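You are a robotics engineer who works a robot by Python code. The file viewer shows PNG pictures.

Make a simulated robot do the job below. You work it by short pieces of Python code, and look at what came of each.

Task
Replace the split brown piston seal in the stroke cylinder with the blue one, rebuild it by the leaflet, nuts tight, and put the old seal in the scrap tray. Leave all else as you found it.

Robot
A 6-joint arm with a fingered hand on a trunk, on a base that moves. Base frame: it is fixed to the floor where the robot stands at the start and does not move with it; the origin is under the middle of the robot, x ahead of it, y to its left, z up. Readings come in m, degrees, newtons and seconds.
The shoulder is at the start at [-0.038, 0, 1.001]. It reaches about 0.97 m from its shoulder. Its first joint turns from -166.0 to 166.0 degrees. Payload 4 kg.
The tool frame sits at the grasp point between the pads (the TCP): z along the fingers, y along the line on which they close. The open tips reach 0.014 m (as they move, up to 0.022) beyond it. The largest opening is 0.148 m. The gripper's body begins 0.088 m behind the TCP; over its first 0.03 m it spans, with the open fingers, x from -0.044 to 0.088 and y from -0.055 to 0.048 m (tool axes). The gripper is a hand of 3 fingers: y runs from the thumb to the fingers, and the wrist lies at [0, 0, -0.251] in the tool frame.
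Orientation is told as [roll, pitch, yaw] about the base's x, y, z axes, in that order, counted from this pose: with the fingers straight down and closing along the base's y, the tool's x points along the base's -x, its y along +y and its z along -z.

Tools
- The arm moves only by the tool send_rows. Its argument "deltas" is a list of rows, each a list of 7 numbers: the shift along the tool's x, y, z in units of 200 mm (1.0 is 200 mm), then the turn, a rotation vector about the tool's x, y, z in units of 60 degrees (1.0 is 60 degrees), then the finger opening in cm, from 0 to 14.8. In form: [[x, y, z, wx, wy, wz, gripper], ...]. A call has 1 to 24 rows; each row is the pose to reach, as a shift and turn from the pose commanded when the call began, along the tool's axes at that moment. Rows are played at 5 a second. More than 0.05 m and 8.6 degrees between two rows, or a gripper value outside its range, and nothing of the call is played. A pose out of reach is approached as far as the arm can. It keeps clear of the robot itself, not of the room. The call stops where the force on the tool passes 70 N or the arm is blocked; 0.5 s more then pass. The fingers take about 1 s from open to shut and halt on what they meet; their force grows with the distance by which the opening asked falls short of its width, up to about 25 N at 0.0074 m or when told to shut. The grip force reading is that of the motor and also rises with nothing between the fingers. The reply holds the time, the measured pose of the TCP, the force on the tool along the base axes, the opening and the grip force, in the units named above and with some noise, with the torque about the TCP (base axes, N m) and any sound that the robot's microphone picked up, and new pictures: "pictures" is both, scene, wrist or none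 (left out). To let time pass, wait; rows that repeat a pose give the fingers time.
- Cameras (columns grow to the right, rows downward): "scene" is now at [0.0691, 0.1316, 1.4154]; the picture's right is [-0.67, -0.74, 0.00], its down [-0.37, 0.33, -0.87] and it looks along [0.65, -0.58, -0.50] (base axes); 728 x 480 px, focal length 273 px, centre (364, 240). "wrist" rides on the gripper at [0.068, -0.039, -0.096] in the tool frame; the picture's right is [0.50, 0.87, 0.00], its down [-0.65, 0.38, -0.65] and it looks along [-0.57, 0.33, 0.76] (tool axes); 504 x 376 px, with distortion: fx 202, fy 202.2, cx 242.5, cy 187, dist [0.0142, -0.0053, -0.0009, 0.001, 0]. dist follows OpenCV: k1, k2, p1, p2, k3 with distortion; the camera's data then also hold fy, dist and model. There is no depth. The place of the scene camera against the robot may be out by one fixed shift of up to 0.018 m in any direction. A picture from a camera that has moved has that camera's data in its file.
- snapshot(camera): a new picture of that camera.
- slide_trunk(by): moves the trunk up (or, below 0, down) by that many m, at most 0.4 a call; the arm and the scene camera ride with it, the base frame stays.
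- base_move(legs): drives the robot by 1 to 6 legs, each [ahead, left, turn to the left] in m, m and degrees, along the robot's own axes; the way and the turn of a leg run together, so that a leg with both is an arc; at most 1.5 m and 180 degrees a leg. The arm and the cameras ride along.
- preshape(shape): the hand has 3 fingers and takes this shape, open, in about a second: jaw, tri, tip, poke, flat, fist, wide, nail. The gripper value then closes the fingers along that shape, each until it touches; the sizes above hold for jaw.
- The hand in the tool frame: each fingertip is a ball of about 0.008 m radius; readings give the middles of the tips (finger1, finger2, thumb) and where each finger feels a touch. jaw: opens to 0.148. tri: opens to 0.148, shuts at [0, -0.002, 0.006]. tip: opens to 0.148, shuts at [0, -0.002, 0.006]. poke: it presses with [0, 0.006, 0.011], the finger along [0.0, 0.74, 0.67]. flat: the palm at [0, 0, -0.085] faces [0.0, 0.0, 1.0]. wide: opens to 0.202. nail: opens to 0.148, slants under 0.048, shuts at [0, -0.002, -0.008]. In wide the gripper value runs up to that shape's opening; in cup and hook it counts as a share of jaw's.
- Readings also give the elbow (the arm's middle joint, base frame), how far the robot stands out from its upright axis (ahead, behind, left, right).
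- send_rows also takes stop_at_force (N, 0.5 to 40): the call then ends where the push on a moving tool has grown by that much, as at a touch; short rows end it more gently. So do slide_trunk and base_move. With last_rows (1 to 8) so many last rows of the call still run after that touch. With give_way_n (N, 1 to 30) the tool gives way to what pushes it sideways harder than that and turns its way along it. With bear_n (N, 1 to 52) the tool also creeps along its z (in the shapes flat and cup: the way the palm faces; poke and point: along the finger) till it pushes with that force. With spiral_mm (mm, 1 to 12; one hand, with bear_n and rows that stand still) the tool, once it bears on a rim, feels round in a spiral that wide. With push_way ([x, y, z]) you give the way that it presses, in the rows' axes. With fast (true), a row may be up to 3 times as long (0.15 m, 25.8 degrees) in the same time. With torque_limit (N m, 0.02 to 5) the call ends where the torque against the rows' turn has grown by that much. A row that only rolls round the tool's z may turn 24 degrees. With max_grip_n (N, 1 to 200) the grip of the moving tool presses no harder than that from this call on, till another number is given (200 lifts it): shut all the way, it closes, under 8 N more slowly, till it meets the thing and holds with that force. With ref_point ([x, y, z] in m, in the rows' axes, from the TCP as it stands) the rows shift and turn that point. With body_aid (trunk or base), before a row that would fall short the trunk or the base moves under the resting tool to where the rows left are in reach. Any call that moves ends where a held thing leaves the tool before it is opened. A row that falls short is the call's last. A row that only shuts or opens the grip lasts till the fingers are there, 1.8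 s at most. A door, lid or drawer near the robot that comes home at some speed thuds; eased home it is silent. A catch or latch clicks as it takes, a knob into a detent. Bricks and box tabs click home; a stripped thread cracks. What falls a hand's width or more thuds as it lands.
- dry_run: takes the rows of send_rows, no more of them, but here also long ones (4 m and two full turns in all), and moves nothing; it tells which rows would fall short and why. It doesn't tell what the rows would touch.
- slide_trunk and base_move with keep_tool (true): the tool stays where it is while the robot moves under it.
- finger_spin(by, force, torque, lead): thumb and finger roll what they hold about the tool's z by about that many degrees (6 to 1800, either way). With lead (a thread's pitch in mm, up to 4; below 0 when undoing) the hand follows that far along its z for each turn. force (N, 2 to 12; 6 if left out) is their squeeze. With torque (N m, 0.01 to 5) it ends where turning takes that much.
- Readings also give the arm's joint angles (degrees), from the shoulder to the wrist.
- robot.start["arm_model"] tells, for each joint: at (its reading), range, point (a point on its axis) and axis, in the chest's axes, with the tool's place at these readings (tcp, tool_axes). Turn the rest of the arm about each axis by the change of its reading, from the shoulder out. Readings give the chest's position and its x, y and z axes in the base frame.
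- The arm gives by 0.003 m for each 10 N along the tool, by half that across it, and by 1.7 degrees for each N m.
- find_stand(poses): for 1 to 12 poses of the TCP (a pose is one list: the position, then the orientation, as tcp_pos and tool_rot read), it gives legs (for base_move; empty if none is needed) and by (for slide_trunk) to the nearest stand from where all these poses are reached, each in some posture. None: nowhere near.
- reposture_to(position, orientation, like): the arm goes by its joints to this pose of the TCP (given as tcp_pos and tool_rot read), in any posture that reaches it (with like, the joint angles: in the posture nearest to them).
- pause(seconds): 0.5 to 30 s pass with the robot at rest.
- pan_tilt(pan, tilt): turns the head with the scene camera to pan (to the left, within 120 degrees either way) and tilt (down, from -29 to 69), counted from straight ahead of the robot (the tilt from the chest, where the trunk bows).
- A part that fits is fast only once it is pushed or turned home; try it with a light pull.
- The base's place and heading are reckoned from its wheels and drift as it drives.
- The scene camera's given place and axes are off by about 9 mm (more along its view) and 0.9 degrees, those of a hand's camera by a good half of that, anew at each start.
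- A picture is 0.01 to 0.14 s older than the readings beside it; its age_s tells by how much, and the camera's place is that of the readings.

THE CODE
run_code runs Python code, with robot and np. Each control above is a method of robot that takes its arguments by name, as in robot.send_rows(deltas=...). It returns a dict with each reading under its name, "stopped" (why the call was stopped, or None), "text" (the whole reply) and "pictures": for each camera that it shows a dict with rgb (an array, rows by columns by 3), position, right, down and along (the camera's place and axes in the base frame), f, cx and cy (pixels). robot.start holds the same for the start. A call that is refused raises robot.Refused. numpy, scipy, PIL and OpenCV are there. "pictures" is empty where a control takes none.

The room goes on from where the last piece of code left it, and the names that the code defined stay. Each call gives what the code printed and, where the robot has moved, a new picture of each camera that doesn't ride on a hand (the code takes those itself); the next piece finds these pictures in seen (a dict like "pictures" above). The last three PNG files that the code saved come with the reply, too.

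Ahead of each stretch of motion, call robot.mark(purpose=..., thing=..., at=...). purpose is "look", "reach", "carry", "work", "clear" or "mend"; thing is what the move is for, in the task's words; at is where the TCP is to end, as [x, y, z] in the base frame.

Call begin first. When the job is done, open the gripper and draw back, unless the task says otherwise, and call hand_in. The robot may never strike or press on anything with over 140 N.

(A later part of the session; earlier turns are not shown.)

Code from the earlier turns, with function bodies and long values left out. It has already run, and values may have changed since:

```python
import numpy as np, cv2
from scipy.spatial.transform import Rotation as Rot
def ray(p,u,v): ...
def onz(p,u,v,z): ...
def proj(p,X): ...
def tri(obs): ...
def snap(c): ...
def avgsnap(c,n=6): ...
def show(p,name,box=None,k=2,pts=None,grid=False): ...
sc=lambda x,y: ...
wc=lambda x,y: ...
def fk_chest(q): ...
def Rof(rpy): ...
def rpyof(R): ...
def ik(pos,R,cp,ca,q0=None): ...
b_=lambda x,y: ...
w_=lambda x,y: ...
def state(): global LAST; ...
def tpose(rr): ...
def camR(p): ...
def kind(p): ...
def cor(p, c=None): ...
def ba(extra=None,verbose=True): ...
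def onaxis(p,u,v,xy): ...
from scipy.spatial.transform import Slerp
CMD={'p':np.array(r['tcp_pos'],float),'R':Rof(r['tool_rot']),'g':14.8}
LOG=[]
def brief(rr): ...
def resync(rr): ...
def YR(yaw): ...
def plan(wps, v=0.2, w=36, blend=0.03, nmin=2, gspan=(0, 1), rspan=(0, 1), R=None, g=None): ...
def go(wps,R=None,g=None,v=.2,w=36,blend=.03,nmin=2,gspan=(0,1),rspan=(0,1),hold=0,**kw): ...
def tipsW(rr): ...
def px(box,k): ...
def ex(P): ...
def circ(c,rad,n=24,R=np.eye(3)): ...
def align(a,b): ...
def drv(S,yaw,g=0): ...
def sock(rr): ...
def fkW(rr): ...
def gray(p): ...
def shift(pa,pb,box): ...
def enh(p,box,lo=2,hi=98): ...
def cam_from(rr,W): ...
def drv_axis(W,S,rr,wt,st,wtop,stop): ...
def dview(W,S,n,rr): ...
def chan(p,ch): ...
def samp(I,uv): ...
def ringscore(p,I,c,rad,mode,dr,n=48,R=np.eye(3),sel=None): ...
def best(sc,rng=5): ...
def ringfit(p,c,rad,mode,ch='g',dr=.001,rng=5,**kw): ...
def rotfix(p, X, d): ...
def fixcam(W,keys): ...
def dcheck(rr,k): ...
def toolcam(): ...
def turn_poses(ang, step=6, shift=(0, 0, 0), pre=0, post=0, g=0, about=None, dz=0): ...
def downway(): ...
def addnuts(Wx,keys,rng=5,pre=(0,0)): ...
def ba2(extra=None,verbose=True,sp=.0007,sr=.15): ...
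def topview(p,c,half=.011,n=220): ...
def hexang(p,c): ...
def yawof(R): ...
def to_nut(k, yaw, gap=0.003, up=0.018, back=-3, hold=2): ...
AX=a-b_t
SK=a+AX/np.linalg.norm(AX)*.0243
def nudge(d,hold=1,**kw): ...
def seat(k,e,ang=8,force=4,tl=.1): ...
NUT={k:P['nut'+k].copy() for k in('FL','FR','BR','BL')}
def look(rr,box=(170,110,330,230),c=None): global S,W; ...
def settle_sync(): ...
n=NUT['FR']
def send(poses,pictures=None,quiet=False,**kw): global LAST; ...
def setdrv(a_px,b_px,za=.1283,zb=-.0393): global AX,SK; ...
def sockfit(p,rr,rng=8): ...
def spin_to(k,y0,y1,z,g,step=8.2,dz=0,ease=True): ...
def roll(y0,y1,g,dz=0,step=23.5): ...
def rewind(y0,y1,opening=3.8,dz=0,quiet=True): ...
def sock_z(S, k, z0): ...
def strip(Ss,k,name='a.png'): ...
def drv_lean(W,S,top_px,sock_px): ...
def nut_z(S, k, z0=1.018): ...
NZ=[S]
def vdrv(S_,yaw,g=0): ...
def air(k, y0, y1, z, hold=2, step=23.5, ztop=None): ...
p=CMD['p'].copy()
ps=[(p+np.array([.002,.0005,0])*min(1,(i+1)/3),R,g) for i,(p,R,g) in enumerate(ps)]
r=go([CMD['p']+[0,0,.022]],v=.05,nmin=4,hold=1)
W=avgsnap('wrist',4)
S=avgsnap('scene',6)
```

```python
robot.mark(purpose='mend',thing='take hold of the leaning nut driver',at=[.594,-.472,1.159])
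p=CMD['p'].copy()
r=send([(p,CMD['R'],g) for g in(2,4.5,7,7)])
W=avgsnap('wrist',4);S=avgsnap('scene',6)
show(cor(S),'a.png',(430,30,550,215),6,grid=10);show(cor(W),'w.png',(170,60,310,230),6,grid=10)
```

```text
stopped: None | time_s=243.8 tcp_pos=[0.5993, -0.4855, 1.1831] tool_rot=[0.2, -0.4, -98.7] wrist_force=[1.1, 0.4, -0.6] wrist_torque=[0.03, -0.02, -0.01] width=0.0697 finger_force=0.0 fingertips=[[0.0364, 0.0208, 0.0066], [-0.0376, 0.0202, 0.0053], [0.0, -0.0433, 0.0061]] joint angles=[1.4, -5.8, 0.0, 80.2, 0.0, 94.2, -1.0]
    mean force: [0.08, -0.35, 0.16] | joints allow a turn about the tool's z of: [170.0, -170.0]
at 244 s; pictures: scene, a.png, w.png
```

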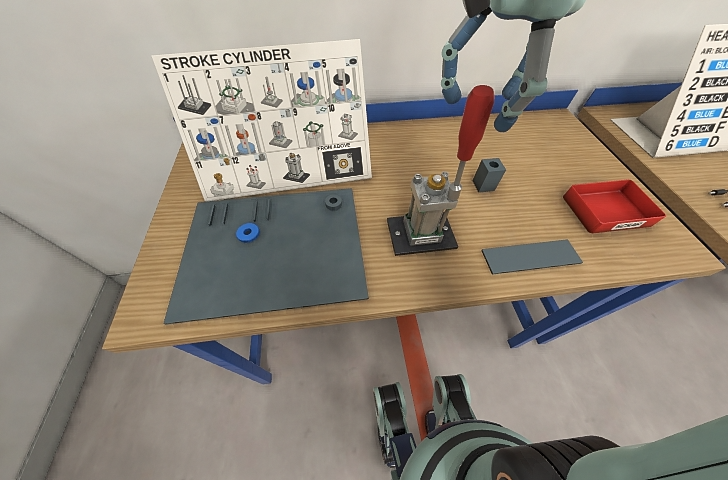

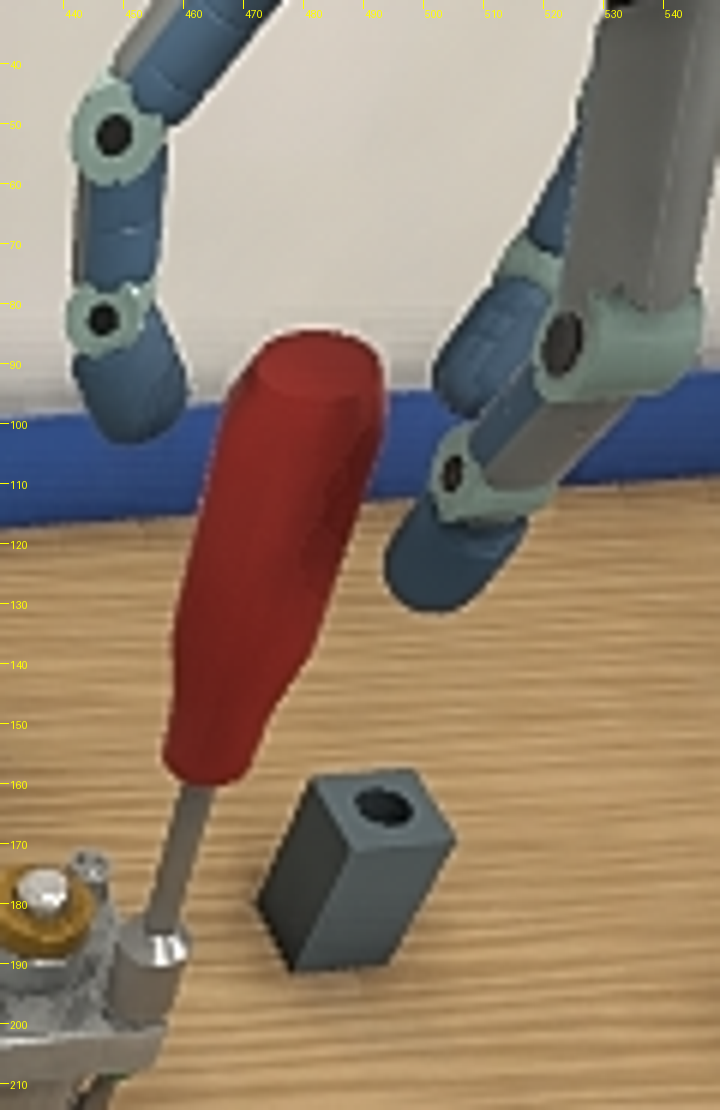

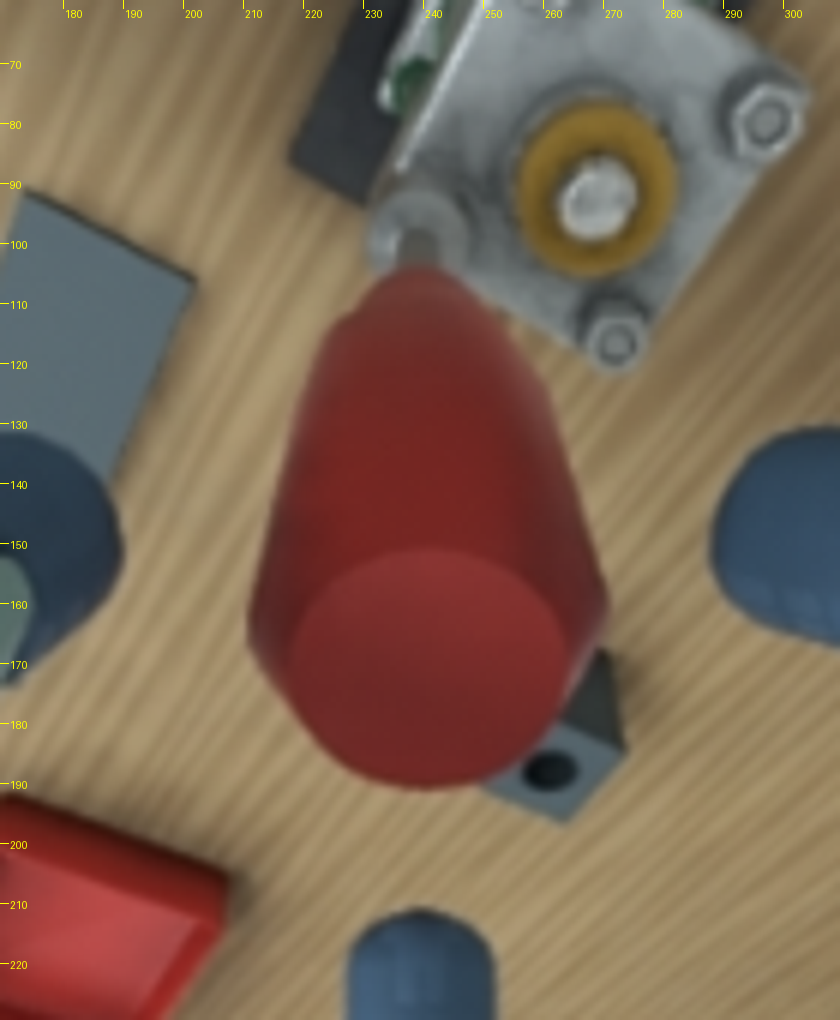

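```python
for t_ in LOG[-32:]:
    d=dict(l.split(': ',1) for l in t_.split('\n') if ': ' in l);print(d['time_s'],d['tool_rot'],d['width'],d['finger_force'],d['fingertips'],d.get('touch'))
X,e=tri([(cor(W),240.7,172),(cor(S),482.5,90.2)]);base,top=drv_lean(W,S,(240.7,172),None);print(X,e,top)
```

```text
144.9 [1.2, -1.3, -102.1] 0.0277 12.2 [[0.0166, 0.0094, 0.005], [-0.0169, 0.0101, 0.0045], [-0.0004, -0.0196, 0.0053]] [[0.0132, 0.008, 0.0051], [-0.0131, 0.0065, 0.0045], [0.0, -0.0155, 0.0047]]
145.4 [1.3, -1.3, -102.1] 0.0277 11.6 [[0.0166, 0.0094, 0.005], [-0.0169, 0.0101, 0.0045], [-0.0004, -0.0196, 0.0053]] [[0.0127, 0.0081, 0.0047], [-0.0128, 0.0064, 0.0046], [-0.0001, -0.0149, 0.0053]]
147.8 [1.4, -1.3, -96.3] 0.0278 11.6 [[0.0166, 0.0094, 0.005], [-0.0169, 0.0101, 0.0045], [-0.0004, -0.0196, 0.0053]] [[0.0121, 0.0074, 0.0054], [-0.013, 0.0069, 0.0047], [0.0004, -0.0153, 0.0057]]
151.5 [1.0, -1.1, -56.1] 0.028 11.5 [[0.0166, 0.0094, 0.0048], [-0.0184, 0.0092, 0.005], [-0.0004, -0.0196, 0.0053]] [[0.0125, 0.0071, 0.0045], [-0.0131, 0.0061, 0.0046], [0.0002, -0.0148, 0.0049]]
156.3 [0.9, -1.0, 9.5] 0.0282 11.9 [[0.0164, 0.0094, 0.0044], [-0.017, 0.0091, 0.0053], [-0.0004, -0.0196, 0.0053]] [[0.0125, 0.0067, 0.0043], [-0.0122, 0.0069, 0.0051], [0.0004, -0.0153, 0.0047]]
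157.9 [0.9, -1.2, 1.5] 0.0282 11.9 [[0.0164, 0.0094, 0.0044], [-0.017, 0.0091, 0.0053], [-0.0004, -0.0196, 0.0053]] [[0.0127, 0.0071, 0.0056], [-0.0136, 0.0061, 0.0052], [-0.0008, -0.0154, 0.0057]]
161.3 [1.1, -1.2, -102.7] 0.0284 11.8 [[0.0179, 0.0098, 0.0054], [-0.017, 0.0091, 0.0053], [-0.0004, -0.0196, 0.0053]] [[0.0131, 0.0074, 0.0056], [-0.0126, 0.007, 0.005], [0.001, -0.0155, 0.0051]]
166.1 [0.0, 0.2, 63.8] 0.0283 11.5 [[0.0165, 0.0101, 0.0048], [-0.0175, 0.0103, 0.0053], [-0.0004, -0.0196, 0.0053]] [[0.0122, 0.0076, 0.0042], [-0.0135, 0.0069, 0.0045], [-0.0005, -0.0147, 0.0051]]
171.3 [-0.1, 0.1, 95.6] 0.0302 11.8 [[0.0208, 0.0119, 0.0046], [-0.0179, 0.0097, 0.0058], [0.0007, -0.0219, 0.0047]] [[0.0158, 0.0085, 0.0042], [-0.0122, 0.0091, 0.0053], [0.0011, -0.0174, 0.0051]]
174.7 [0.0, 0.4, 64.1] 0.0307 12.0 [[0.0214, 0.0101, 0.0055], [-0.018, 0.0115, 0.005], [-0.0001, -0.0213, 0.0055]] [[0.0174, 0.0085, 0.005], [-0.0117, 0.0096, 0.0051], [0.0015, -0.0159, 0.0044]]
179.8 [0.1, 0.0, 95.6] 0.0268 11.8 [[0.0187, 0.0098, 0.0059], [-0.0172, 0.0091, 0.0048], [0.0003, -0.0195, 0.0052]] [[0.0135, 0.0072, 0.0043], [-0.0139, 0.0062, 0.006], [0.0008, -0.0149, 0.005]]
183.3 [-0.2, 0.1, 63.6] 0.0272 12.2 [[0.0176, 0.0096, 0.0053], [-0.0172, 0.0091, 0.0048], [0.0003, -0.0195, 0.0052]] [[0.0121, 0.0068, 0.0047], [-0.0134, 0.0069, 0.0054], [-0.0003, -0.0147, 0.0051]]
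188.4 [0.2, 0.0, 95.9] 0.0319 11.7 [[0.0192, 0.0113, 0.0044], [-0.02, 0.0108, 0.0057], [0.0, -0.0219, 0.0049]] [[0.0134, 0.0096, 0.0056], [-0.0162, 0.0068, 0.0048], [0.0025, -0.0165, 0.0043]]
192.0 [0.2, 0.0, 63.8] 0.0307 11.7 [[0.0191, 0.009, 0.0049], [-0.0191, 0.0108, 0.0052], [0.0001, -0.0208, 0.0045]] [[0.0137, 0.0094, 0.0047], [-0.0152, 0.0071, 0.0056], [0.002, -0.0168, 0.0046]]
196.9 [0.1, 0.1, 96.0] 0.0271 12.0 [[0.019, 0.0099, 0.0058], [-0.0177, 0.0098, 0.0066], [0.0001, -0.0208, 0.0045]] [[0.0143, 0.0057, 0.006], [-0.013, 0.0083, 0.0066], [-0.0011, -0.015, 0.0048]]
200.3 [0.1, 0.2, 64.1] 0.0269 11.9 [[0.019, 0.0099, 0.0058], [-0.0177, 0.0098, 0.0066], [-0.0005, -0.0201, 0.0047]] [[0.0144, 0.0054, 0.0063], [-0.0125, 0.0088, 0.0063], [-0.0007, -0.0148, 0.0065]]
205.4 [0.1, 0.1, 95.7] 0.0298 12.1 [[0.0182, 0.0109, 0.0053], [-0.0177, 0.0101, 0.0052], [0.0004, -0.0218, 0.0051]] [[0.0128, 0.0093, 0.0052], [-0.0138, 0.0057, 0.0046], [0.0007, -0.0159, 0.0057]]
208.9 [0.0, 0.3, 64.1] 0.0287 12.0 [[0.0179, 0.0099, 0.0055], [-0.0177, 0.0101, 0.0052], [0.0004, -0.0218, 0.0051]] [[0.0133, 0.0084, 0.0051], [-0.0152, 0.0058, 0.005], [0.001, -0.0158, 0.0054]]
213.8 [-0.2, 0.3, 95.9] 0.0331 0.1 [[0.0228, 0.0135, 0.0063], [-0.016, 0.0103, 0.0057], [0.0012, -0.0266, 0.0055]] None
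217.2 [0.0, 0.0, 64.0] 0.0089 11.6 [[0.0026, 0.0052, 0.0006], [0.0128, -0.0076, -0.0052], [-0.0004, -0.0095, 0.0022]] [[0.0308, 0.0121, -0.0199], -, -]
224.6 [-0.2, 0.0, 41.7] 0.0695 0.1 [[0.0359, 0.0204, 0.006], [-0.0371, 0.0213, 0.006], [0.0, -0.0424, 0.0059]] None
226.3 [1.2, -6.0, 41.8] 0.0506 0.0 [[0.0252, 0.0153, 0.0046], [-0.0269, 0.0156, 0.0045], [-0.0002, -0.0311, 0.0049]] None
227.9 [1.2, -5.9, 41.8] 0.0242 8.8 [[0.0181, 0.012, 0.0058], [-0.0185, 0.0102, 0.0057], [0.0, -0.0192, 0.0059]] [[0.0136, 0.0091, 0.0056], [-0.0135, 0.0083, 0.0055], [-0.0004, -0.0142, 0.0059]]
229.4 [-0.3, 0.2, 41.8] 0.0238 8.4 [[0.0176, 0.0099, 0.0053], [-0.018, 0.0109, 0.0057], [0.0, -0.0192, 0.0059]] [[0.0132, 0.0071, 0.0064], [-0.0129, 0.0081, 0.0056], [0.0001, -0.0125, 0.0061]]
230.9 [-0.3, 0.2, 41.8] 0.0238 11.4 [[0.0167, 0.0111, 0.0056], [-0.0194, 0.0094, 0.0061], [0.0003, -0.0178, 0.0065]] [[0.0126, 0.0078, 0.0056], [-0.0147, 0.0084, 0.0062], [-0.0003, -0.0129, 0.0057]]
234.2 [0.1, 0.2, 101.0] 0.0245 12.1 [[0.0172, 0.0106, 0.0052], [-0.0171, 0.0113, 0.0053], [-0.0002, -0.0178, 0.0047]] [[0.0131, 0.0094, 0.0069], [-0.0132, 0.0086, 0.0047], [-0.0007, -0.0136, 0.0066]]
234.9 [0.1, 0.2, 101.1] 0.0245 12.3 [[0.0172, 0.0106, 0.0052], [-0.0171, 0.0113, 0.0053], [-0.0002, -0.0178, 0.0047]] [[0.0134, 0.0084, 0.0061], [-0.0134, 0.0086, 0.0054], [-0.0008, -0.0126, 0.0042]]
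236.5 [0.0, 0.2, 101.1] 0.0245 12.0 [[0.0176, 0.0119, 0.0058], [-0.0171, 0.0113, 0.0053], [-0.0002, -0.0178, 0.0047]] [[0.0126, 0.0092, 0.0062], [-0.014, 0.0087, 0.0051], [-0.0002, -0.0133, 0.006]]
237.8 [0.1, 0.2, 101.1] 0.0245 12.1 [[0.0176, 0.0119, 0.0058], [-0.0171, 0.0113, 0.0053], [-0.0002, -0.0178, 0.0047]] [[0.013, 0.0094, 0.0066], [-0.0142, 0.009, 0.0055], [-0.0004, -0.0137, 0.006]]
240.0 [0.2, -0.4, -98.8] 0.0129 12.1 [[0.0052, 0.0037, 0.0006], [-0.0059, -0.0002, -0.0008], [0.0008, -0.0092, 0.0044]] None
241.4 [0.2, -0.4, -98.7] 0.0002 5.3 [[0.006, 0.0046, 0.0075], [-0.007, 0.0037, 0.0055], [0.0005, -0.0064, 0.0071]] None
243.8 [0.2, -0.4, -98.7] 0.0697 0.0 [[0.0364, 0.0208, 0.0066], [-0.0376, 0.0202, 0.0053], [0.0, -0.0433, 0.0061]] None
[ 0.5922 -0.4642  1.1995] [0.0003, 0.0003] [ 0.5928 -0.4651  1.1976]
at 244 s; pictures: none, as the robot has not moved
```

```python
def gripped(rr,fmin=3): return (not rr['stopped']) and rr['finger_force']>fmin and 'touch' in rr and all(isinstance(x,list) for x in rr['touch'])
top=(X+top)/2;a=(top-base)/np.linalg.norm(top-base);A=align(np.array([0,0,1.]),a);pg=top-a*.0393
r=go([CMD['p']+(pg-CMD['p'])*[.8,.8,.3],pg],R=A@YR(-99),v=.06,nmin=5,hold=2,blend=.01)
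r=send([(CMD['p'],CMD['R'],0)]*3,max_grip_n=200);print(r.get('touch'),type(r.get('touch')))
```

```text
stopped: None | time_s=245.3 tcp_pos=[0.5942, -0.4691, 1.1579] tool_rot=[2.9, -5.5, -98.8] wrist_force=[0.0, 0.0, -0.8] wrist_torque=[0.0, 0.01, -0.04] width=0.0697 finger_force=0.0 fingertips=[[0.0364, 0.0208, 0.0066], [-0.0376, 0.0202, 0.0053], [0.0, -0.0433, 0.0061]] joint angles=[-5.8, -9.3, 0.0, 88.8, -6.9, 87.0, 6.3]
    mean force: [0.05, 0.2, -0.15] | joints allow a turn about the tool's z of: [160.0, -170.0]
stopped: None | time_s=247.8 tcp_pos=[0.5945, -0.4714, 1.157] tool_rot=[3.0, -5.6, -99.1] wrist_force=[0.9, -7.0, -0.4] wrist_torque=[-0.04, -0.02, -0.05] width=0.0248 finger_force=24.9 fingertips=[[0.0124, 0.0113, 0.0052], [-0.0215, 0.0102, 0.0057], [0.0002, -0.0177, 0.0044]] joint angles=[-5.5, -9.3, 0.0, 88.7, -7.0, 86.9, 6.1]
    mean force: [0.22, -1.23, 0.12] | touch: [[0.0089, 0.0085, 0.0048], [-0.0176, 0.0086, 0.006], [-0.0002, -0.0132, 0.0051]] | joints allow a turn about the tool's z of: [160.0, -170.0]
[[0.0089, 0.0085, 0.0048], [-0.0176, 0.0086, 0.006], [-0.0002, -0.0132, 0.0051]] <class 'list'>
at 248 s; pictures: scene
```

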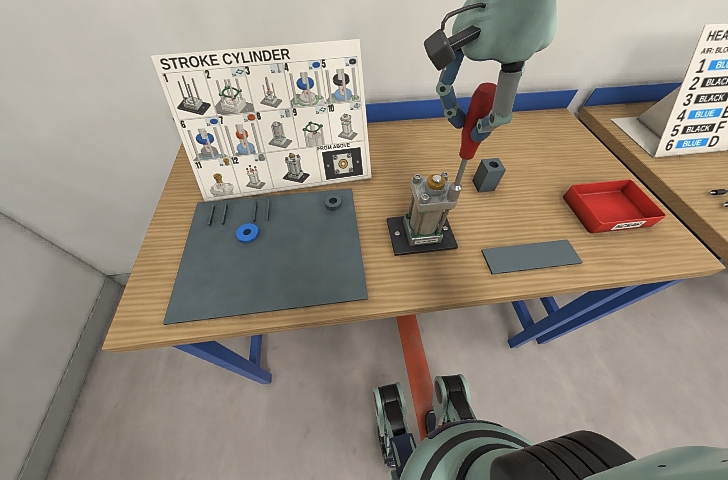

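```python
W=avgsnap('wrist',4);S=avgsnap('scene',4)
show(cor(W),'w.png',(170,80,310,270),6,grid=10)
q=robot.pause(seconds=.5);brief(q)
```

```text
stopped: None | time_s=248.3 tcp_pos=[0.5945, -0.4713, 1.157] tool_rot=[3.0, -5.6, -99.1] wrist_force=[1.4, -7.3, -0.5] wrist_torque=[-0.06, 0.02, 0.03] width=0.0247 finger_force=24.7 fingertips=[[0.0124, 0.0113, 0.0052], [-0.0215, 0.0102, 0.0057], [0.0002, -0.0177, 0.0044]] joint angles=[-5.5, -9.3, 0.0, 88.8, -7.0, 86.9, 6.1]
    mean force: [1.44, -7.52, -0.16] | touch: [[0.0078, 0.0079, 0.0046], [-0.0183, 0.0083, 0.0061], [0.0002, -0.0129, 0.0044]]
at 248 s; pictures: scene, w.png
```

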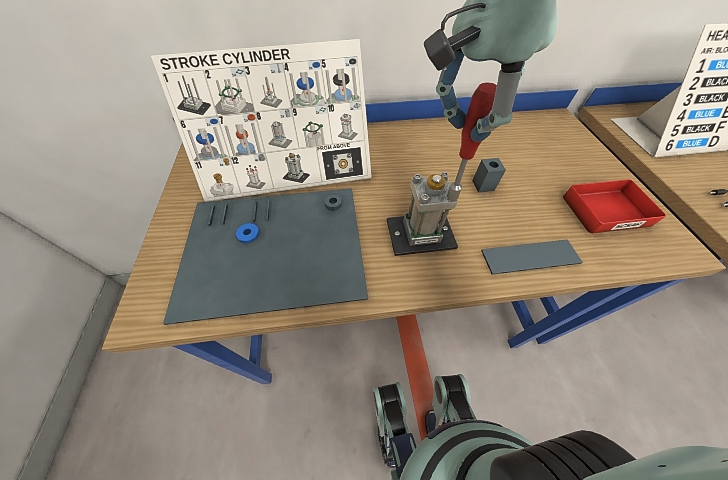

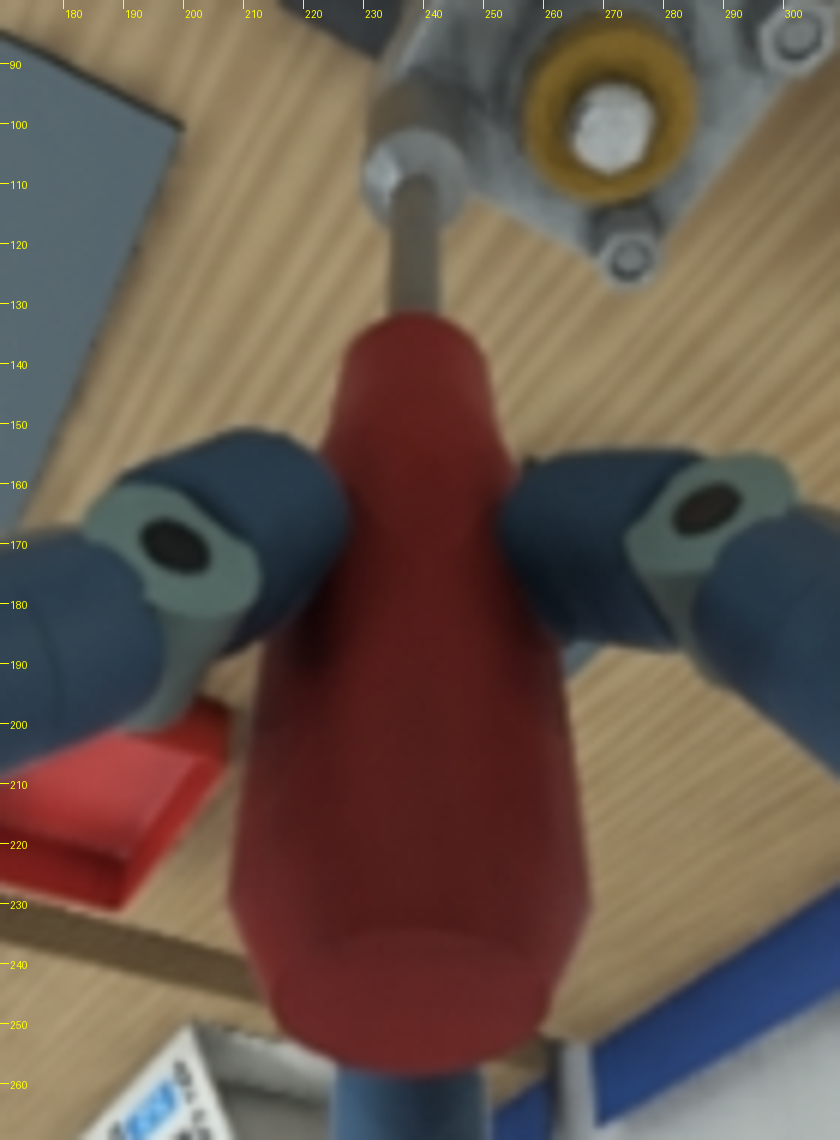

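```python
r=go([[*NUT['FR'][:2],1.1595]],R=-99,v=.05,nmin=4,hold=2)
W=avgsnap('wrist',4)
show(cor(W),'w.png',(170,80,310,270),6,grid=10)
```

```text
stopped: None | time_s=249.6 tcp_pos=[0.5991, -0.4853, 1.1585] tool_rot=[-0.1, 0.5, -99.0] wrist_force=[-0.5, 0.7, 0.1] wrist_torque=[-0.02, 0.01, -0.02] width=0.0244 finger_force=17.9 fingertips=[[0.0138, 0.0091, 0.0062], [-0.0198, 0.0119, 0.0051], [0.0002, -0.0177, 0.0054]] joint angles=[2.1, -6.3, 0.0, 84.9, 0.9, 90.3, -1.4]
    mean force: [-0.25, 0.44, 0.58] | touch: [[0.0111, 0.0067, 0.006], [-0.0156, 0.0088, 0.0054], [0.0004, -0.0128, 0.0052]] | joints allow a turn about the tool's z of: [170.0, -170.0]
at 250 s; pictures: scene, w.png
```

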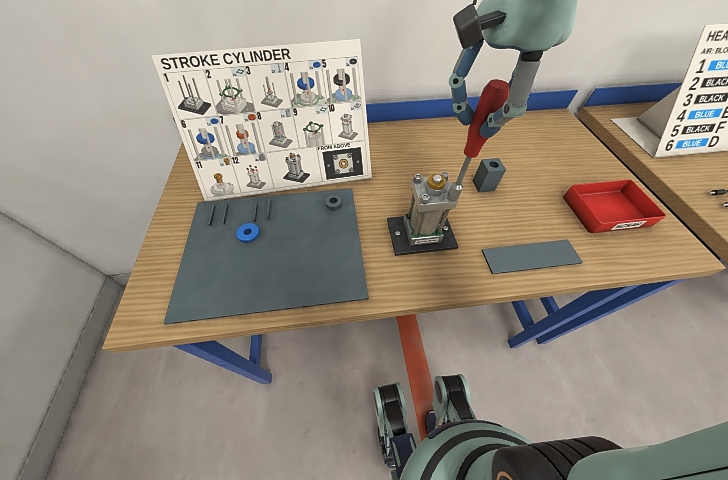

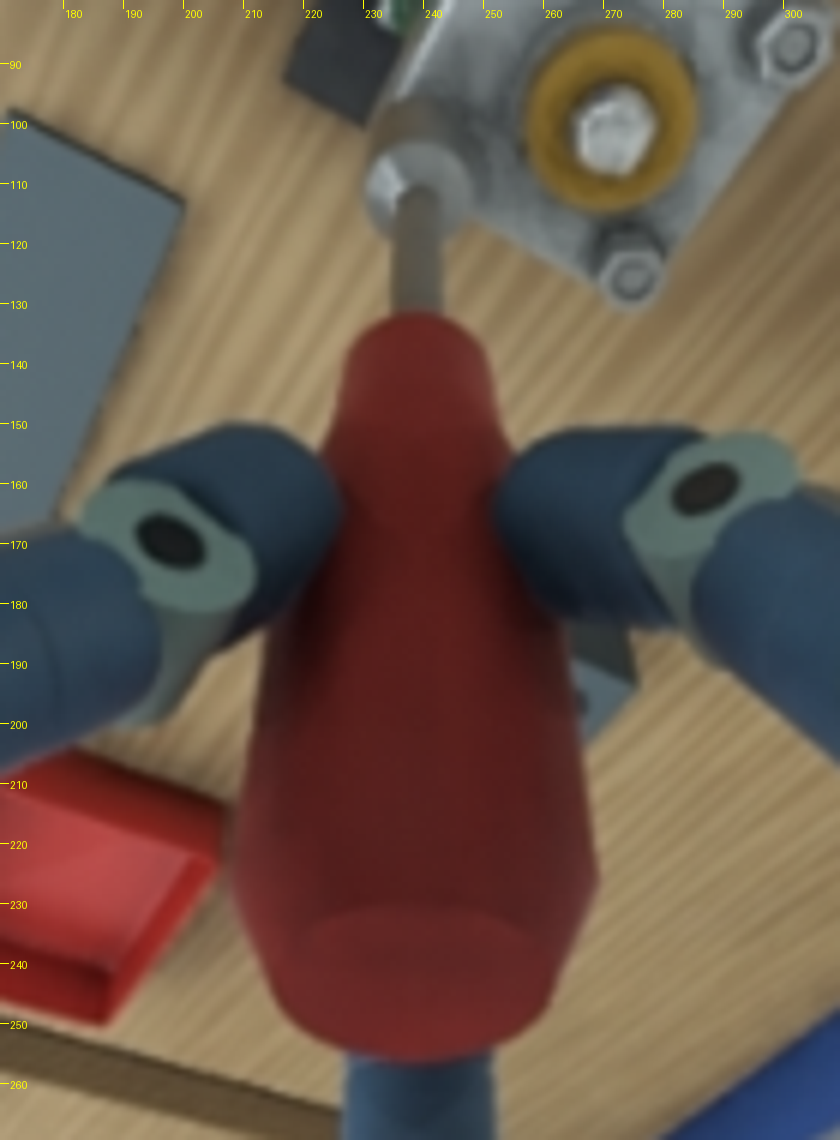

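```python
def gripped(rr,fmin=3): return (not rr['stopped']) and rr['finger_force']>fmin and isinstance(rr.get('touch'),list) and all(isinstance(x,list) and len(x)==3 for x in rr['touch'])
p=CMD['p'].copy()
r=send([(p,CMD['R'],3.6),(p,CMD['R'],0),(p,CMD['R'],0)],max_grip_n=18)
assert gripped(r,10)
robot.mark(purpose='work',thing='unscrew the front right nut with the driver',at=[n[0],n[1],1.16])
r=send(roll(-99,62,0,dz=.0005,step=15),torque_limit=.12)
assert gripped(r,8)
r=go([CMD['p']+[0,0,.022]],v=.05,nmin=4,hold=1)
S=avgsnap('scene',10);NZ[-1]=S;print(nut_z(S,'FR'),shift(NZ[0],S,(446,189,460,204)));strip(NZ,'FR')
```

```text
stopped: None | time_s=251.5 tcp_pos=[0.5981, -0.4865, 1.1575] tool_rot=[-0.1, 0.5, -98.9] wrist_force=[-0.4, 0.4, 0.3] wrist_torque=[0.0, 0.02, 0.01] width=0.0251 finger_force=12.4 fingertips=[[0.0159, 0.0101, 0.0063], [-0.0188, 0.0114, 0.0051], [0.0, -0.0191, 0.0057]] joint angles=[2.0, -6.3, 0.0, 85.0, 0.9, 90.2, -1.4]
    mean force: [-0.03, 0.08, 0.55] | touch: [[0.0118, 0.0072, 0.0063], [-0.0137, 0.0081, 0.0046], [0.0002, -0.0144, 0.0055]] | joints allow a turn about the tool's z of: [170.0, -170.0]
stopped: stopped in row 4: the torque grew by the amount asked; the commanded pose is now the measured one | time_s=252.6 tcp_pos=[0.5982, -0.4842, 1.1577] tool_rot=[-0.2, 0.5, -79.1] wrist_force=[-0.7, 1.6, -0.1] wrist_torque=[0.03, -0.01, -0.28] width=0.0251 finger_force=15.8 fingertips=[[0.0127, 0.0117, 0.0046], [-0.0213, 0.0074, 0.0053], [-0.0004, -0.019, 0.0048]] joint angles=[1.8, -6.3, 0.0, 84.9, 0.8, 90.4, -21.1]
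    touch: [[0.0109, 0.0086, 0.0052], [-0.0172, 0.0064, 0.005], [-0.0009, -0.0134, 0.0049]] | joints allow a turn about the tool's z of: [190.0, -150.0] | stopped in row 4: the torque grew by the amount asked; the commanded pose is now the measured one
Traceback (most recent call last):
  File "code85", line 8, in <module>
    assert gripped(r,8)
           ~~~~~~~^^^^^
AssertionError
at 253 s; pictures: scene
```

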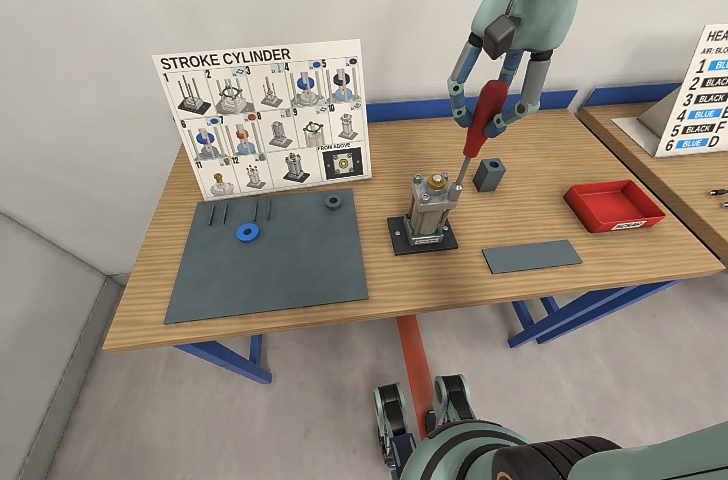

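```python
p=CMD['p'].copy();nf=NUT['FR']
r=send([(np.array([nf[0],nf[1],p[2]]),YR(y),0) for y in(-85,-92,-96,-96)])
W=avgsnap('wrist',3)
r=go([CMD['p']+[0,0,.022]],v=.04,nmin=4,hold=2,stop_at_force=6)
S=avgsnap('scene',10);NZ[-1]=S;print(nut_z(S,'FR'),shift(NZ[0],S,(446,189,460,204)));strip(NZ,'FR')
W=avgsnap('wrist',6);show(cor(W),'w.png',(170,60,310,270),5,grid=10)
```

```text
stopped: None | time_s=253.6 tcp_pos=[0.5992, -0.4875, 1.1586] tool_rot=[0.0, 0.5, -96.0] wrist_force=[-1.1, 1.3, 0.2] wrist_torque=[0.07, 0.03, -0.11] width=0.0252 finger_force=17.8 fingertips=[[0.0182, 0.0085, 0.0061], [-0.0159, 0.0123, 0.0053], [-0.0004, -0.019, 0.0048]] joint angles=[2.0, -6.3, 0.0, 85.0, 0.8, 90.0, -4.3]
    touch: [[0.0135, 0.0057, 0.0058], [-0.0112, 0.0091, 0.005], [-0.0001, -0.0146, 0.0048]] | joints allow a turn about the tool's z of: [170.0, -160.0]
stopped: None | time_s=255.3 tcp_pos=[0.6007, -0.4863, 1.1799] tool_rot=[0.0, 0.3, -95.7] wrist_force=[-0.2, 0.4, -1.0] wrist_torque=[0.03, 0.01, 0.0] width=0.0253 finger_force=18.4 fingertips=[[0.0177, 0.009, 0.0059], [-0.017, 0.0117, 0.0058], [-0.0004, -0.019, 0.0048]] joint angles=[1.9, -5.7, 0.0, 80.5, 0.6, 93.9, -4.4]
    mean force: [-0.1, 0.54, -1.25] | touch: [[0.0123, 0.0066, 0.0062], [-0.0133, 0.0095, 0.0046], [-0.0003, -0.0139, 0.0044]] | joints allow a turn about the tool's z of: [170.0, -160.0]
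(1.018, np.float64(454.36), np.float64(191.8)) (array([0.0188, 0.0481], dtype=float32), 0.973)
at 255 s; pictures: scene, a.png, w.png
```

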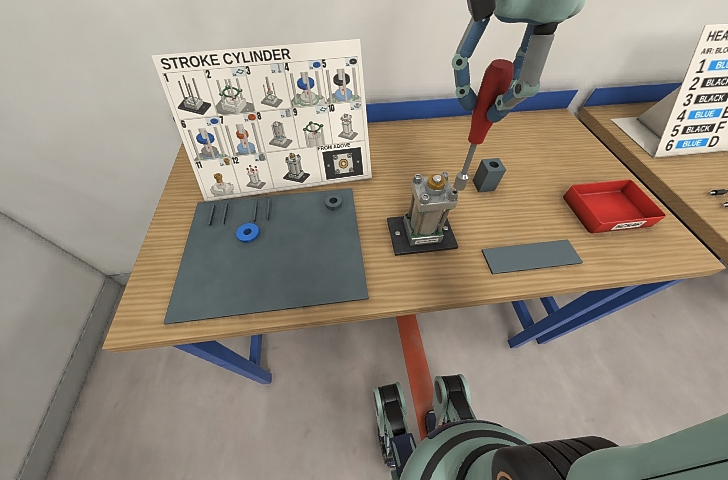

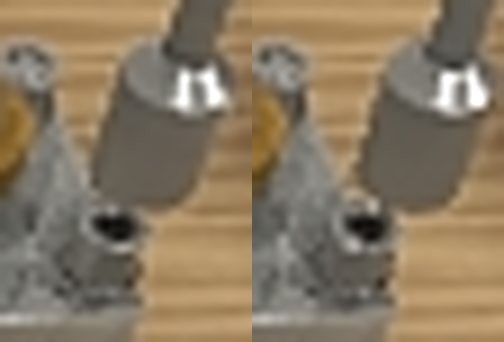

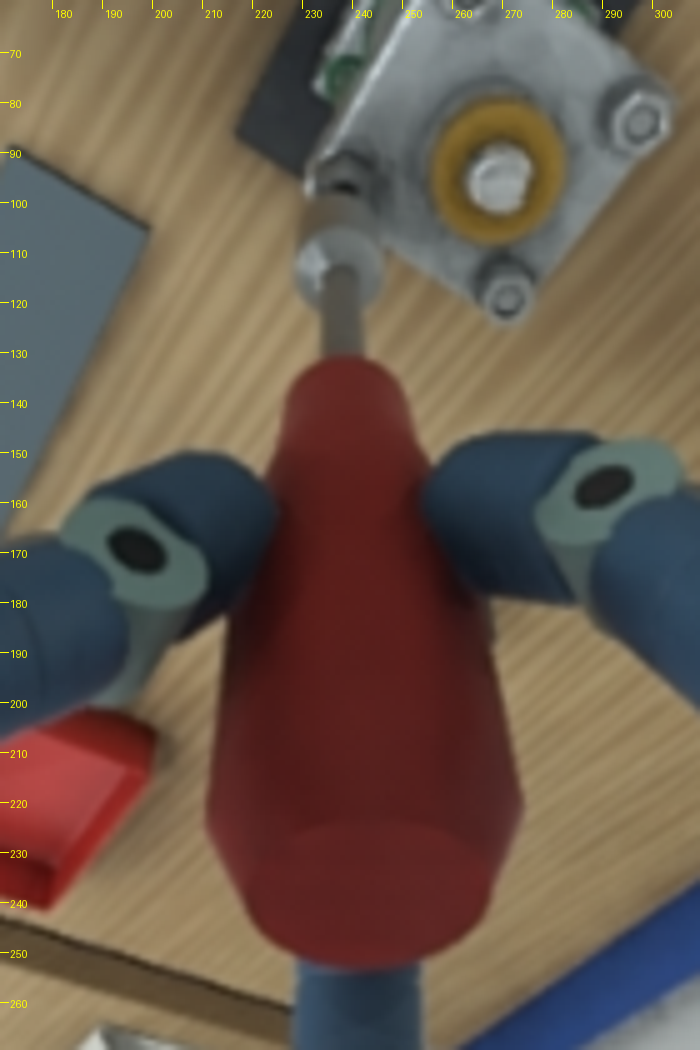

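```python
setdrv((237.7,113.3),(242.3,239.5),za=.1273,zb=-.0403)
def to_nut2(k,yaw,y0,gap=.0035,ztop=1.034):
    s0=CMD['p']+CMD['R']@SK;n=NUT[k];N=max(7,int(np.ceil(abs(yaw-y0)/7.5))+1);w=np.ones(N);w[0]=w[-1]=.5;ps=[]
    R1=drv(n,yaw)[1];A0=YR(y0).T@CMD['R'];A1=YR(yaw).T@R1;sl=Slerp([0,1],Rot.from_matrix([A0,A1]))
    for s in np.cumsum(w)/w.sum():
        h=np.clip((s-.05)/.7,0,1);h=h*h*(3-2*h);x=np.r_[s0[:2]+(n[:2]-s0[:2])*h,np.interp(s,[0,.15,.7,1],[s0[2],ztop,ztop,n[2]+gap])]
        R=YR(y0+(yaw-y0)*s)@sl(min(1,s)).as_matrix();ps.append((x-R@SK,R,0))
    ps+=[ps[-1]]*2
    while ps:
        rr=send(ps[:24],quiet=len(ps)>24);ps=ps[24:]
        if rr['stopped']: break
    return rr
robot.mark(purpose='work',thing='unscrew the front left nut with the driver',at=[*NUT['FL'][:2],1.157])
r=to_nut2('FL',-140,-96);e=dcheck(r,'FL')
```

```text
socket [-0.0043 -0.0006  0.1516] top [ 0.0001  0.0021 -0.0403]
stopped: None | time_s=257.3 tcp_pos=[0.6058, -0.4328, 1.1675] tool_rot=[0.6, 1.2, -139.9] wrist_force=[0.1, 0.4, -0.7] wrist_torque=[-0.04, 0.01, 0.0] width=0.0248 finger_force=18.6 fingertips=[[0.0166, 0.0097, 0.0061], [-0.0179, 0.0111, 0.0049], [-0.0004, -0.019, 0.0048]] joint angles=[-7.2, -6.6, 0.0, 83.6, -1.0, 90.4, 48.6]
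    mean force: [0.12, 0.28, -1.24] | touch: [[0.013, 0.0069, 0.0065], [-0.0142, 0.0077, 0.0047], [0.0003, -0.0139, 0.0049]] | joints allow a turn about the tool's z of: [120.0, -220.0]
cam shift ['BL'] [[-0.1, 0.6]]
socket top px [237.42 112.3 ] ring [237.38 112.3 ] shaft [0.05 0.07] 4.2 4.1
socket bottom - nut [ 0.0009 -0.0005  0.0024]
at 257 s; pictures: scene, w.png, a.png
```

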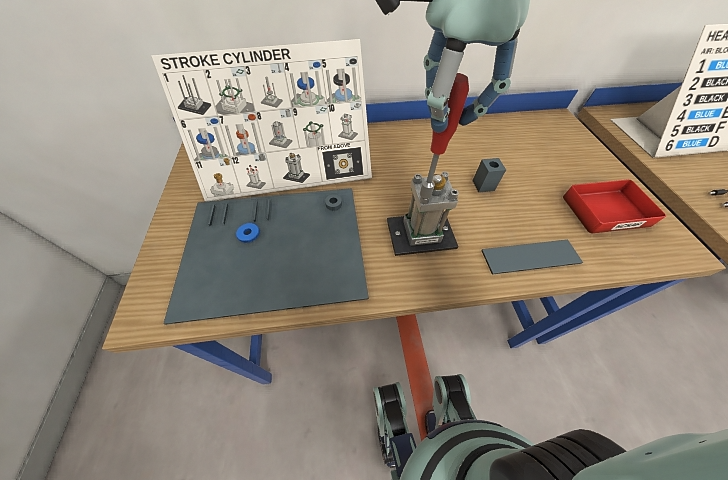

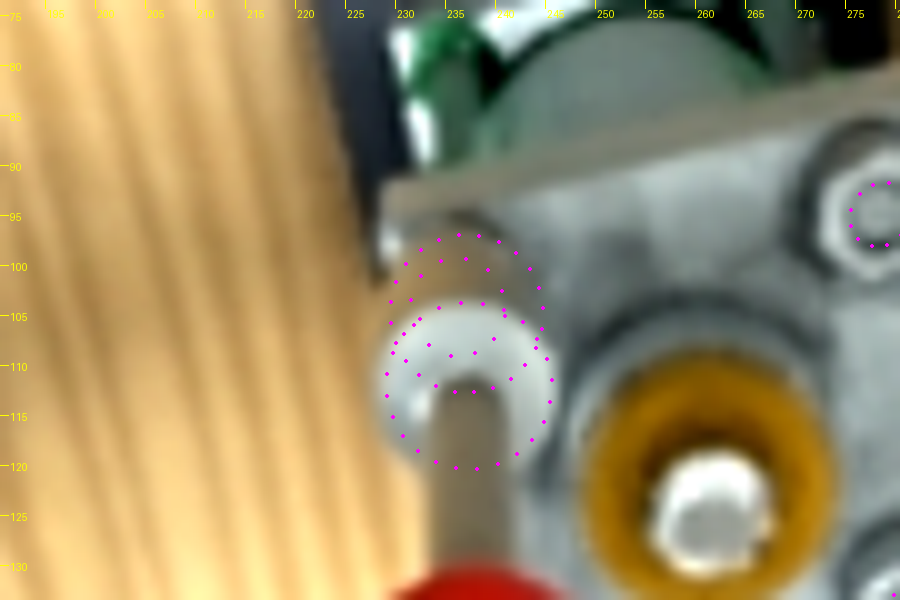

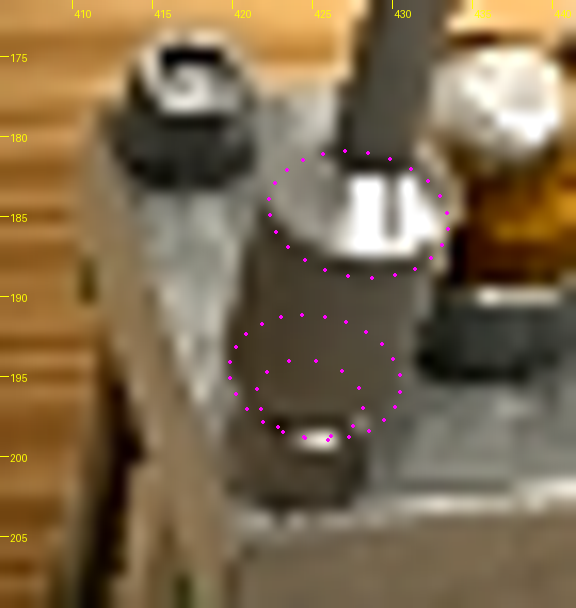

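```python
setdrv((237.4,112.3),(242.3,239.5),za=.1248,zb=-.0428)
r=send([(CMD['p']+np.array([-.001,-.0002,-d]),CMD['R'],0) for d in(.001,.003,.005,.005)],quiet=True)
r=send(turn_poses(-115,step=5.5,pre=1,post=1),bear_n=3,push_way=downway(),torque_limit=.06);print(sock(r)-NUT['FL'])
```

```text
socket [-0.0028 -0.0018  0.1491] top [ 0.0032  0.0003 -0.0428]
stopped: stopped in row 18: the torque grew by the amount asked; the commanded pose is now the measured one | time_s=263.2 tcp_pos=[0.6054, -0.4329, 1.161] tool_rot=[0.9, 1.4, 129.9] wrist_force=[0.0, 0.2, -0.1] wrist_torque=[-0.04, 0.02, 0.04] width=0.0254 finger_force=17.8 fingertips=[[0.0166, 0.0097, 0.0061], [-0.0179, 0.0111, 0.0049], [-0.0004, -0.019, 0.0048]] joint angles=[-8.9, -6.3, 0.0, 84.6, -3.4, 90.3, 140.5]
    touch: [[0.0121, 0.0067, 0.0064], [-0.0139, 0.0076, 0.0049], [0.0003, -0.0135, 0.0057]] | joints allow a turn about the tool's z of: [30.0, -310.0] | stopped in row 18: the torque grew by the amount asked; the commanded pose is now the measured one
[-0.0012  0.0009 -0.0016]
at 263 s; pictures: scene
```

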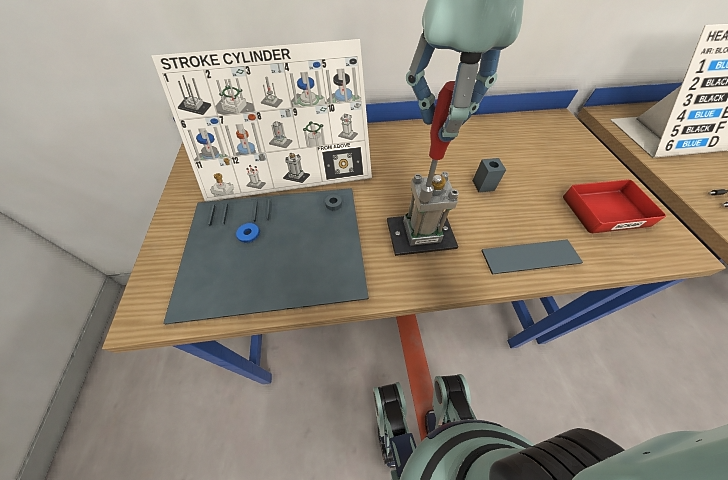

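```python
AXY=NUT['FL'][:2].copy()
ps=turn_poses(9,step=1.3);c=CMD['p'].copy()
r=send(ps,bear_n=5,push_way=downway(),torque_limit=.25);print(sock(r)-NUT['FL'])
```

```text
stopped: None | time_s=265.1 tcp_pos=[0.6065, -0.4335, 1.1522] tool_rot=[1.0, 1.5, 138.9] wrist_force=[0.6, -0.3, 2.5] wrist_torque=[0.01, 0.01, -0.01] width=0.0254 finger_force=17.8 fingertips=[[0.0156, 0.0094, 0.0062], [-0.0194, 0.0096, 0.0043], [-0.0004, -0.019, 0.0048]] joint angles=[-8.9, -6.5, 0.0, 86.2, -3.5, 88.7, 131.6]
    touch: [[0.0107, 0.0085, 0.0053], [-0.0154, 0.0067, 0.0046], [0.0002, -0.0144, 0.0043]] | joints allow a turn about the tool's z of: [40.0, -300.0]
[ 0.0001 -0.     -0.0104]
at 265 s; pictures: scene
```

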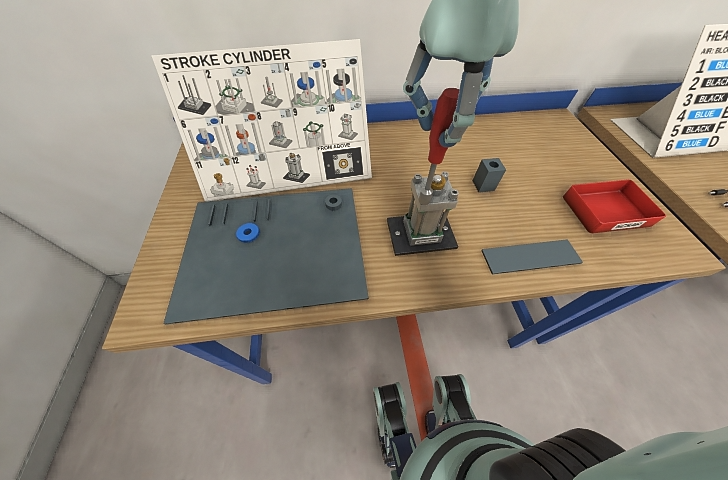

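```python
def first_stroke(k,y0,y1,dz=.0008):
    n=NUT[k];p0=CMD['p'].copy();p1=np.array([n[0],n[1],p0[2]]);sl=Slerp([0,1],Rot.from_matrix([YR(y0).T@CMD['R'],np.eye(3)]));sg=np.sign(y1-y0)
    ps=[(p0+(p1-p0)*s,YR(y0+sg*d)@sl(s).as_matrix(),0) for s,d in((.4,5),(.8,13),(1,21))]
    y=y0+sg*21;N=int(np.ceil(abs(y1-y)/23+.5));w=np.ones(N);w[-1]=.5
    ps+=[(p1+[0,0,dz*s],YR(y+(y1-y)*s),0) for s in np.cumsum(w)/w.sum()]
    return ps
def line(tag,rr): print(tag,rr['stopped'],'yaw',rr['tool_rot'][2],'p',rr['tcp_pos'],'F',rr['wrist_force'],'Tz',rr['wrist_torque'][2],'w',rr['width'],rr['finger_force'],[l for l in rr['text'].split('\n') if 'sound' in l or 'heard' in l])
def regrip(y0,y1,dz=0,opening=3.6,**kw):
    p=CMD['p'].copy();ps=[(p,YR(y0),opening)]+roll(y0,y1,opening,dz);ps+=[(ps[-1][0],YR(y1),0)]*2
    rr=send(ps,quiet=True,**kw)
    if not gripped(rr,6) and not rr['stopped']: rr=send([ps[-1]]*3,quiet=True)
    line('grip',rr);assert gripped(rr,6);return rr
def stroke(y0,y1,dz=0,tl=.15,step=23.5):
    rr=send(roll(y0,y1,0,dz,step),quiet=True,torque_limit=tl);line('turn',rr);return rr
YHI,YLO=72,-255
r=send(first_stroke('FL',-221.1,YHI),torque_limit=.25,quiet=True);line('first',r);assert gripped(r)
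for i in range(3):
    regrip(YHI,YLO,dz=.0003 if i else .0015,max_grip_n=15);r=stroke(YLO,YHI,dz=.0007);assert gripped(r)
r=go([CMD['p']+[0,0,.024]],v=.06,nmin=4,hold=1)
S=avgsnap('scene',10);NZ=[S];print(nut_z(S,'FL',1.017));strip(NZ,'FL')
```

```text
first None yaw 72.2 p [0.6061, -0.4352, 1.1535] F [-0.1, -0.3, 3.4] Tz 0.02 w 0.0256 18.1 []
grip None yaw 105.0 p [0.6072, -0.4343, 1.153] F [-0.1, 0.1, -0.1] Tz 0.01 w 0.0308 14.5 []
turn None yaw 72.0 p [0.6071, -0.4358, 1.1547] F [0.1, -0.2, -0.7] Tz 0.0 w 0.031 15.1 []
grip None yaw 105.1 p [0.6073, -0.4353, 1.1543] F [-0.4, 0.4, -0.4] Tz 0.03 w 0.0311 14.9 []
turn None yaw 72.1 p [0.6059, -0.4347, 1.154] F [0.0, -0.8, -0.8] Tz -0.01 w 0.0309 15.1 []
grip None yaw 104.9 p [0.6063, -0.4347, 1.1542] F [0.7, 0.1, -0.1] Tz 0.05 w 0.0336 14.9 []
turn None yaw 72.1 p [0.6061, -0.4356, 1.1566] F [0.1, 0.2, -0.2] Tz -0.04 w 0.0331 14.6 []
stopped: None | time_s=296.3 tcp_pos=[0.6052, -0.4345, 1.1809] tool_rot=[0.0, -0.1, 71.9] wrist_force=[-0.1, 0.8, -1.3] wrist_torque=[0.02, 0.03, 0.0] width=0.0332 finger_force=15.5 fingertips=[[0.0178, 0.009, 0.0038], [-0.0194, 0.0108, 0.0042], [-0.0005, -0.0208, 0.0036]] joint angles=[-7.3, -5.5, 0.0, 80.3, -1.3, 93.9, -163.2]
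    touch: [[0.0132, 0.0087, 0.0037], [-0.0152, 0.0072, 0.0041], [0.0027, -0.0164, 0.0036]] | joints allow a turn about the tool's z of: [330.0, 0.0]
(1.0172, np.float64(425.27), np.float64(194.94))
at 296 s; pictures: scene, a.png
```

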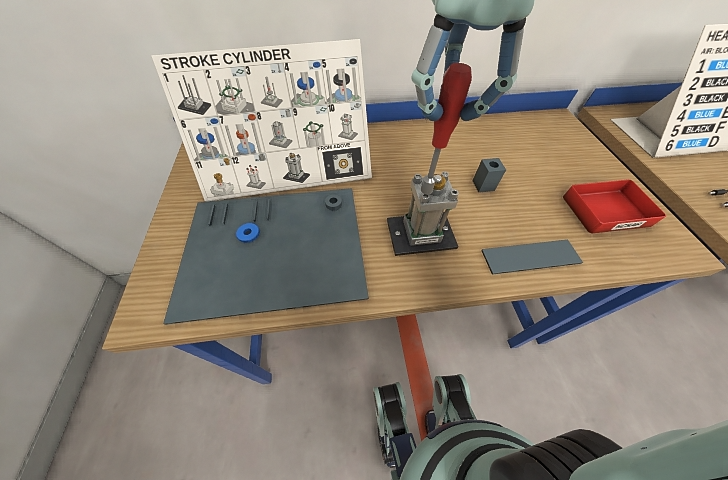

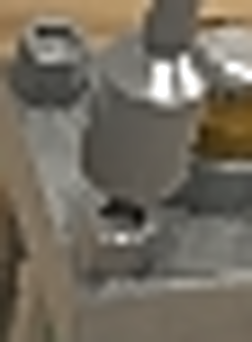

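```python
def autodrv(W,S,rr):
    # driver's place in the hand from both pictures: socket by ring fit, length along the axis from the scene picture
    global SK,AX
    t,R=tpose(rr);tc=toolcam();tc['rgb']=W['rgb']
    a0=SK-AX/np.linalg.norm(AX)*.0243;b0=SK-AX/np.linalg.norm(AX)*.1919
    uv,d,s=ringfit(tc,a0,.0095,'in','g',dr=.001,rng=7,sel=lambda m:(m[:,1]<m[:,1].mean()+2))
    p2=rotfix(tc,a0,d);_,d2,s2=ringfit(p2,a0-[0,0,.0062],.0039,'out','g',dr=.0008,rng=2,sel=lambda m:(m[:,1]<m[:,1].mean()+1));uv=uv+[d2[0]*.8,0]
    ut,dt,st=ringfit(tc,b0,.0118,'in','r',dr=.0006,rng=12,sel=lambda m:m[:,1]>m[:,1].mean()+5)
    print('socket px',uv.round(1),'top px',ut.round(1),round(s,1),round(st,1))
    return uv,ut
W=avgsnap('wrist',6);uv,ut=autodrv(W,S,r)
# the driver's top stood 0.1919 over the socket's mouth, which sat 0.0115 under the nut's top when I gripped
setdrv(uv,ut,za=.1255,zb=-.042)
NUT['FL'][2]=1.0168
r=air('FL',72,-230,1.0205);e=dcheck(r,'FL')
```

```text
socket px [240.  111.7] top px [239.5 238.9] 2.8 4.0
socket [-0.0007  0.001   0.1498] top [ 0.002  -0.0005 -0.042 ]
stopped: None | time_s=299.6 tcp_pos=[0.6083, -0.4356, 1.1698] tool_rot=[-0.1, -0.2, 130.0] wrist_force=[1.2, -0.2, -1.8] wrist_torque=[0.01, -0.02, 0.01] width=0.0331 finger_force=15.2 fingertips=[[0.0178, 0.009, 0.0038], [-0.0194, 0.0108, 0.0042], [0.0002, -0.0199, 0.004]] joint angles=[-7.1, -5.4, 0.0, 82.1, -1.1, 92.2, 138.5]
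    mean force: [0.33, -0.14, -0.75] | touch: [[0.0132, 0.0081, 0.0042], [-0.0154, 0.0069, 0.0038], [0.001, -0.0151, 0.0035]] | joints allow a turn about the tool's z of: [30.0, -310.0]
cam shift ['FR', 'BR'] [[-0.7, 1.2], [-0.4, 2.5]]
socket top px [240.25 111.63] ring [240.91 111.63] shaft [-0.83 -0.17] 2.8 4.1
socket bottom - nut [ 0.0009 -0.0003  0.0032]
at 300 s; pictures: scene, w.png, a.png
```

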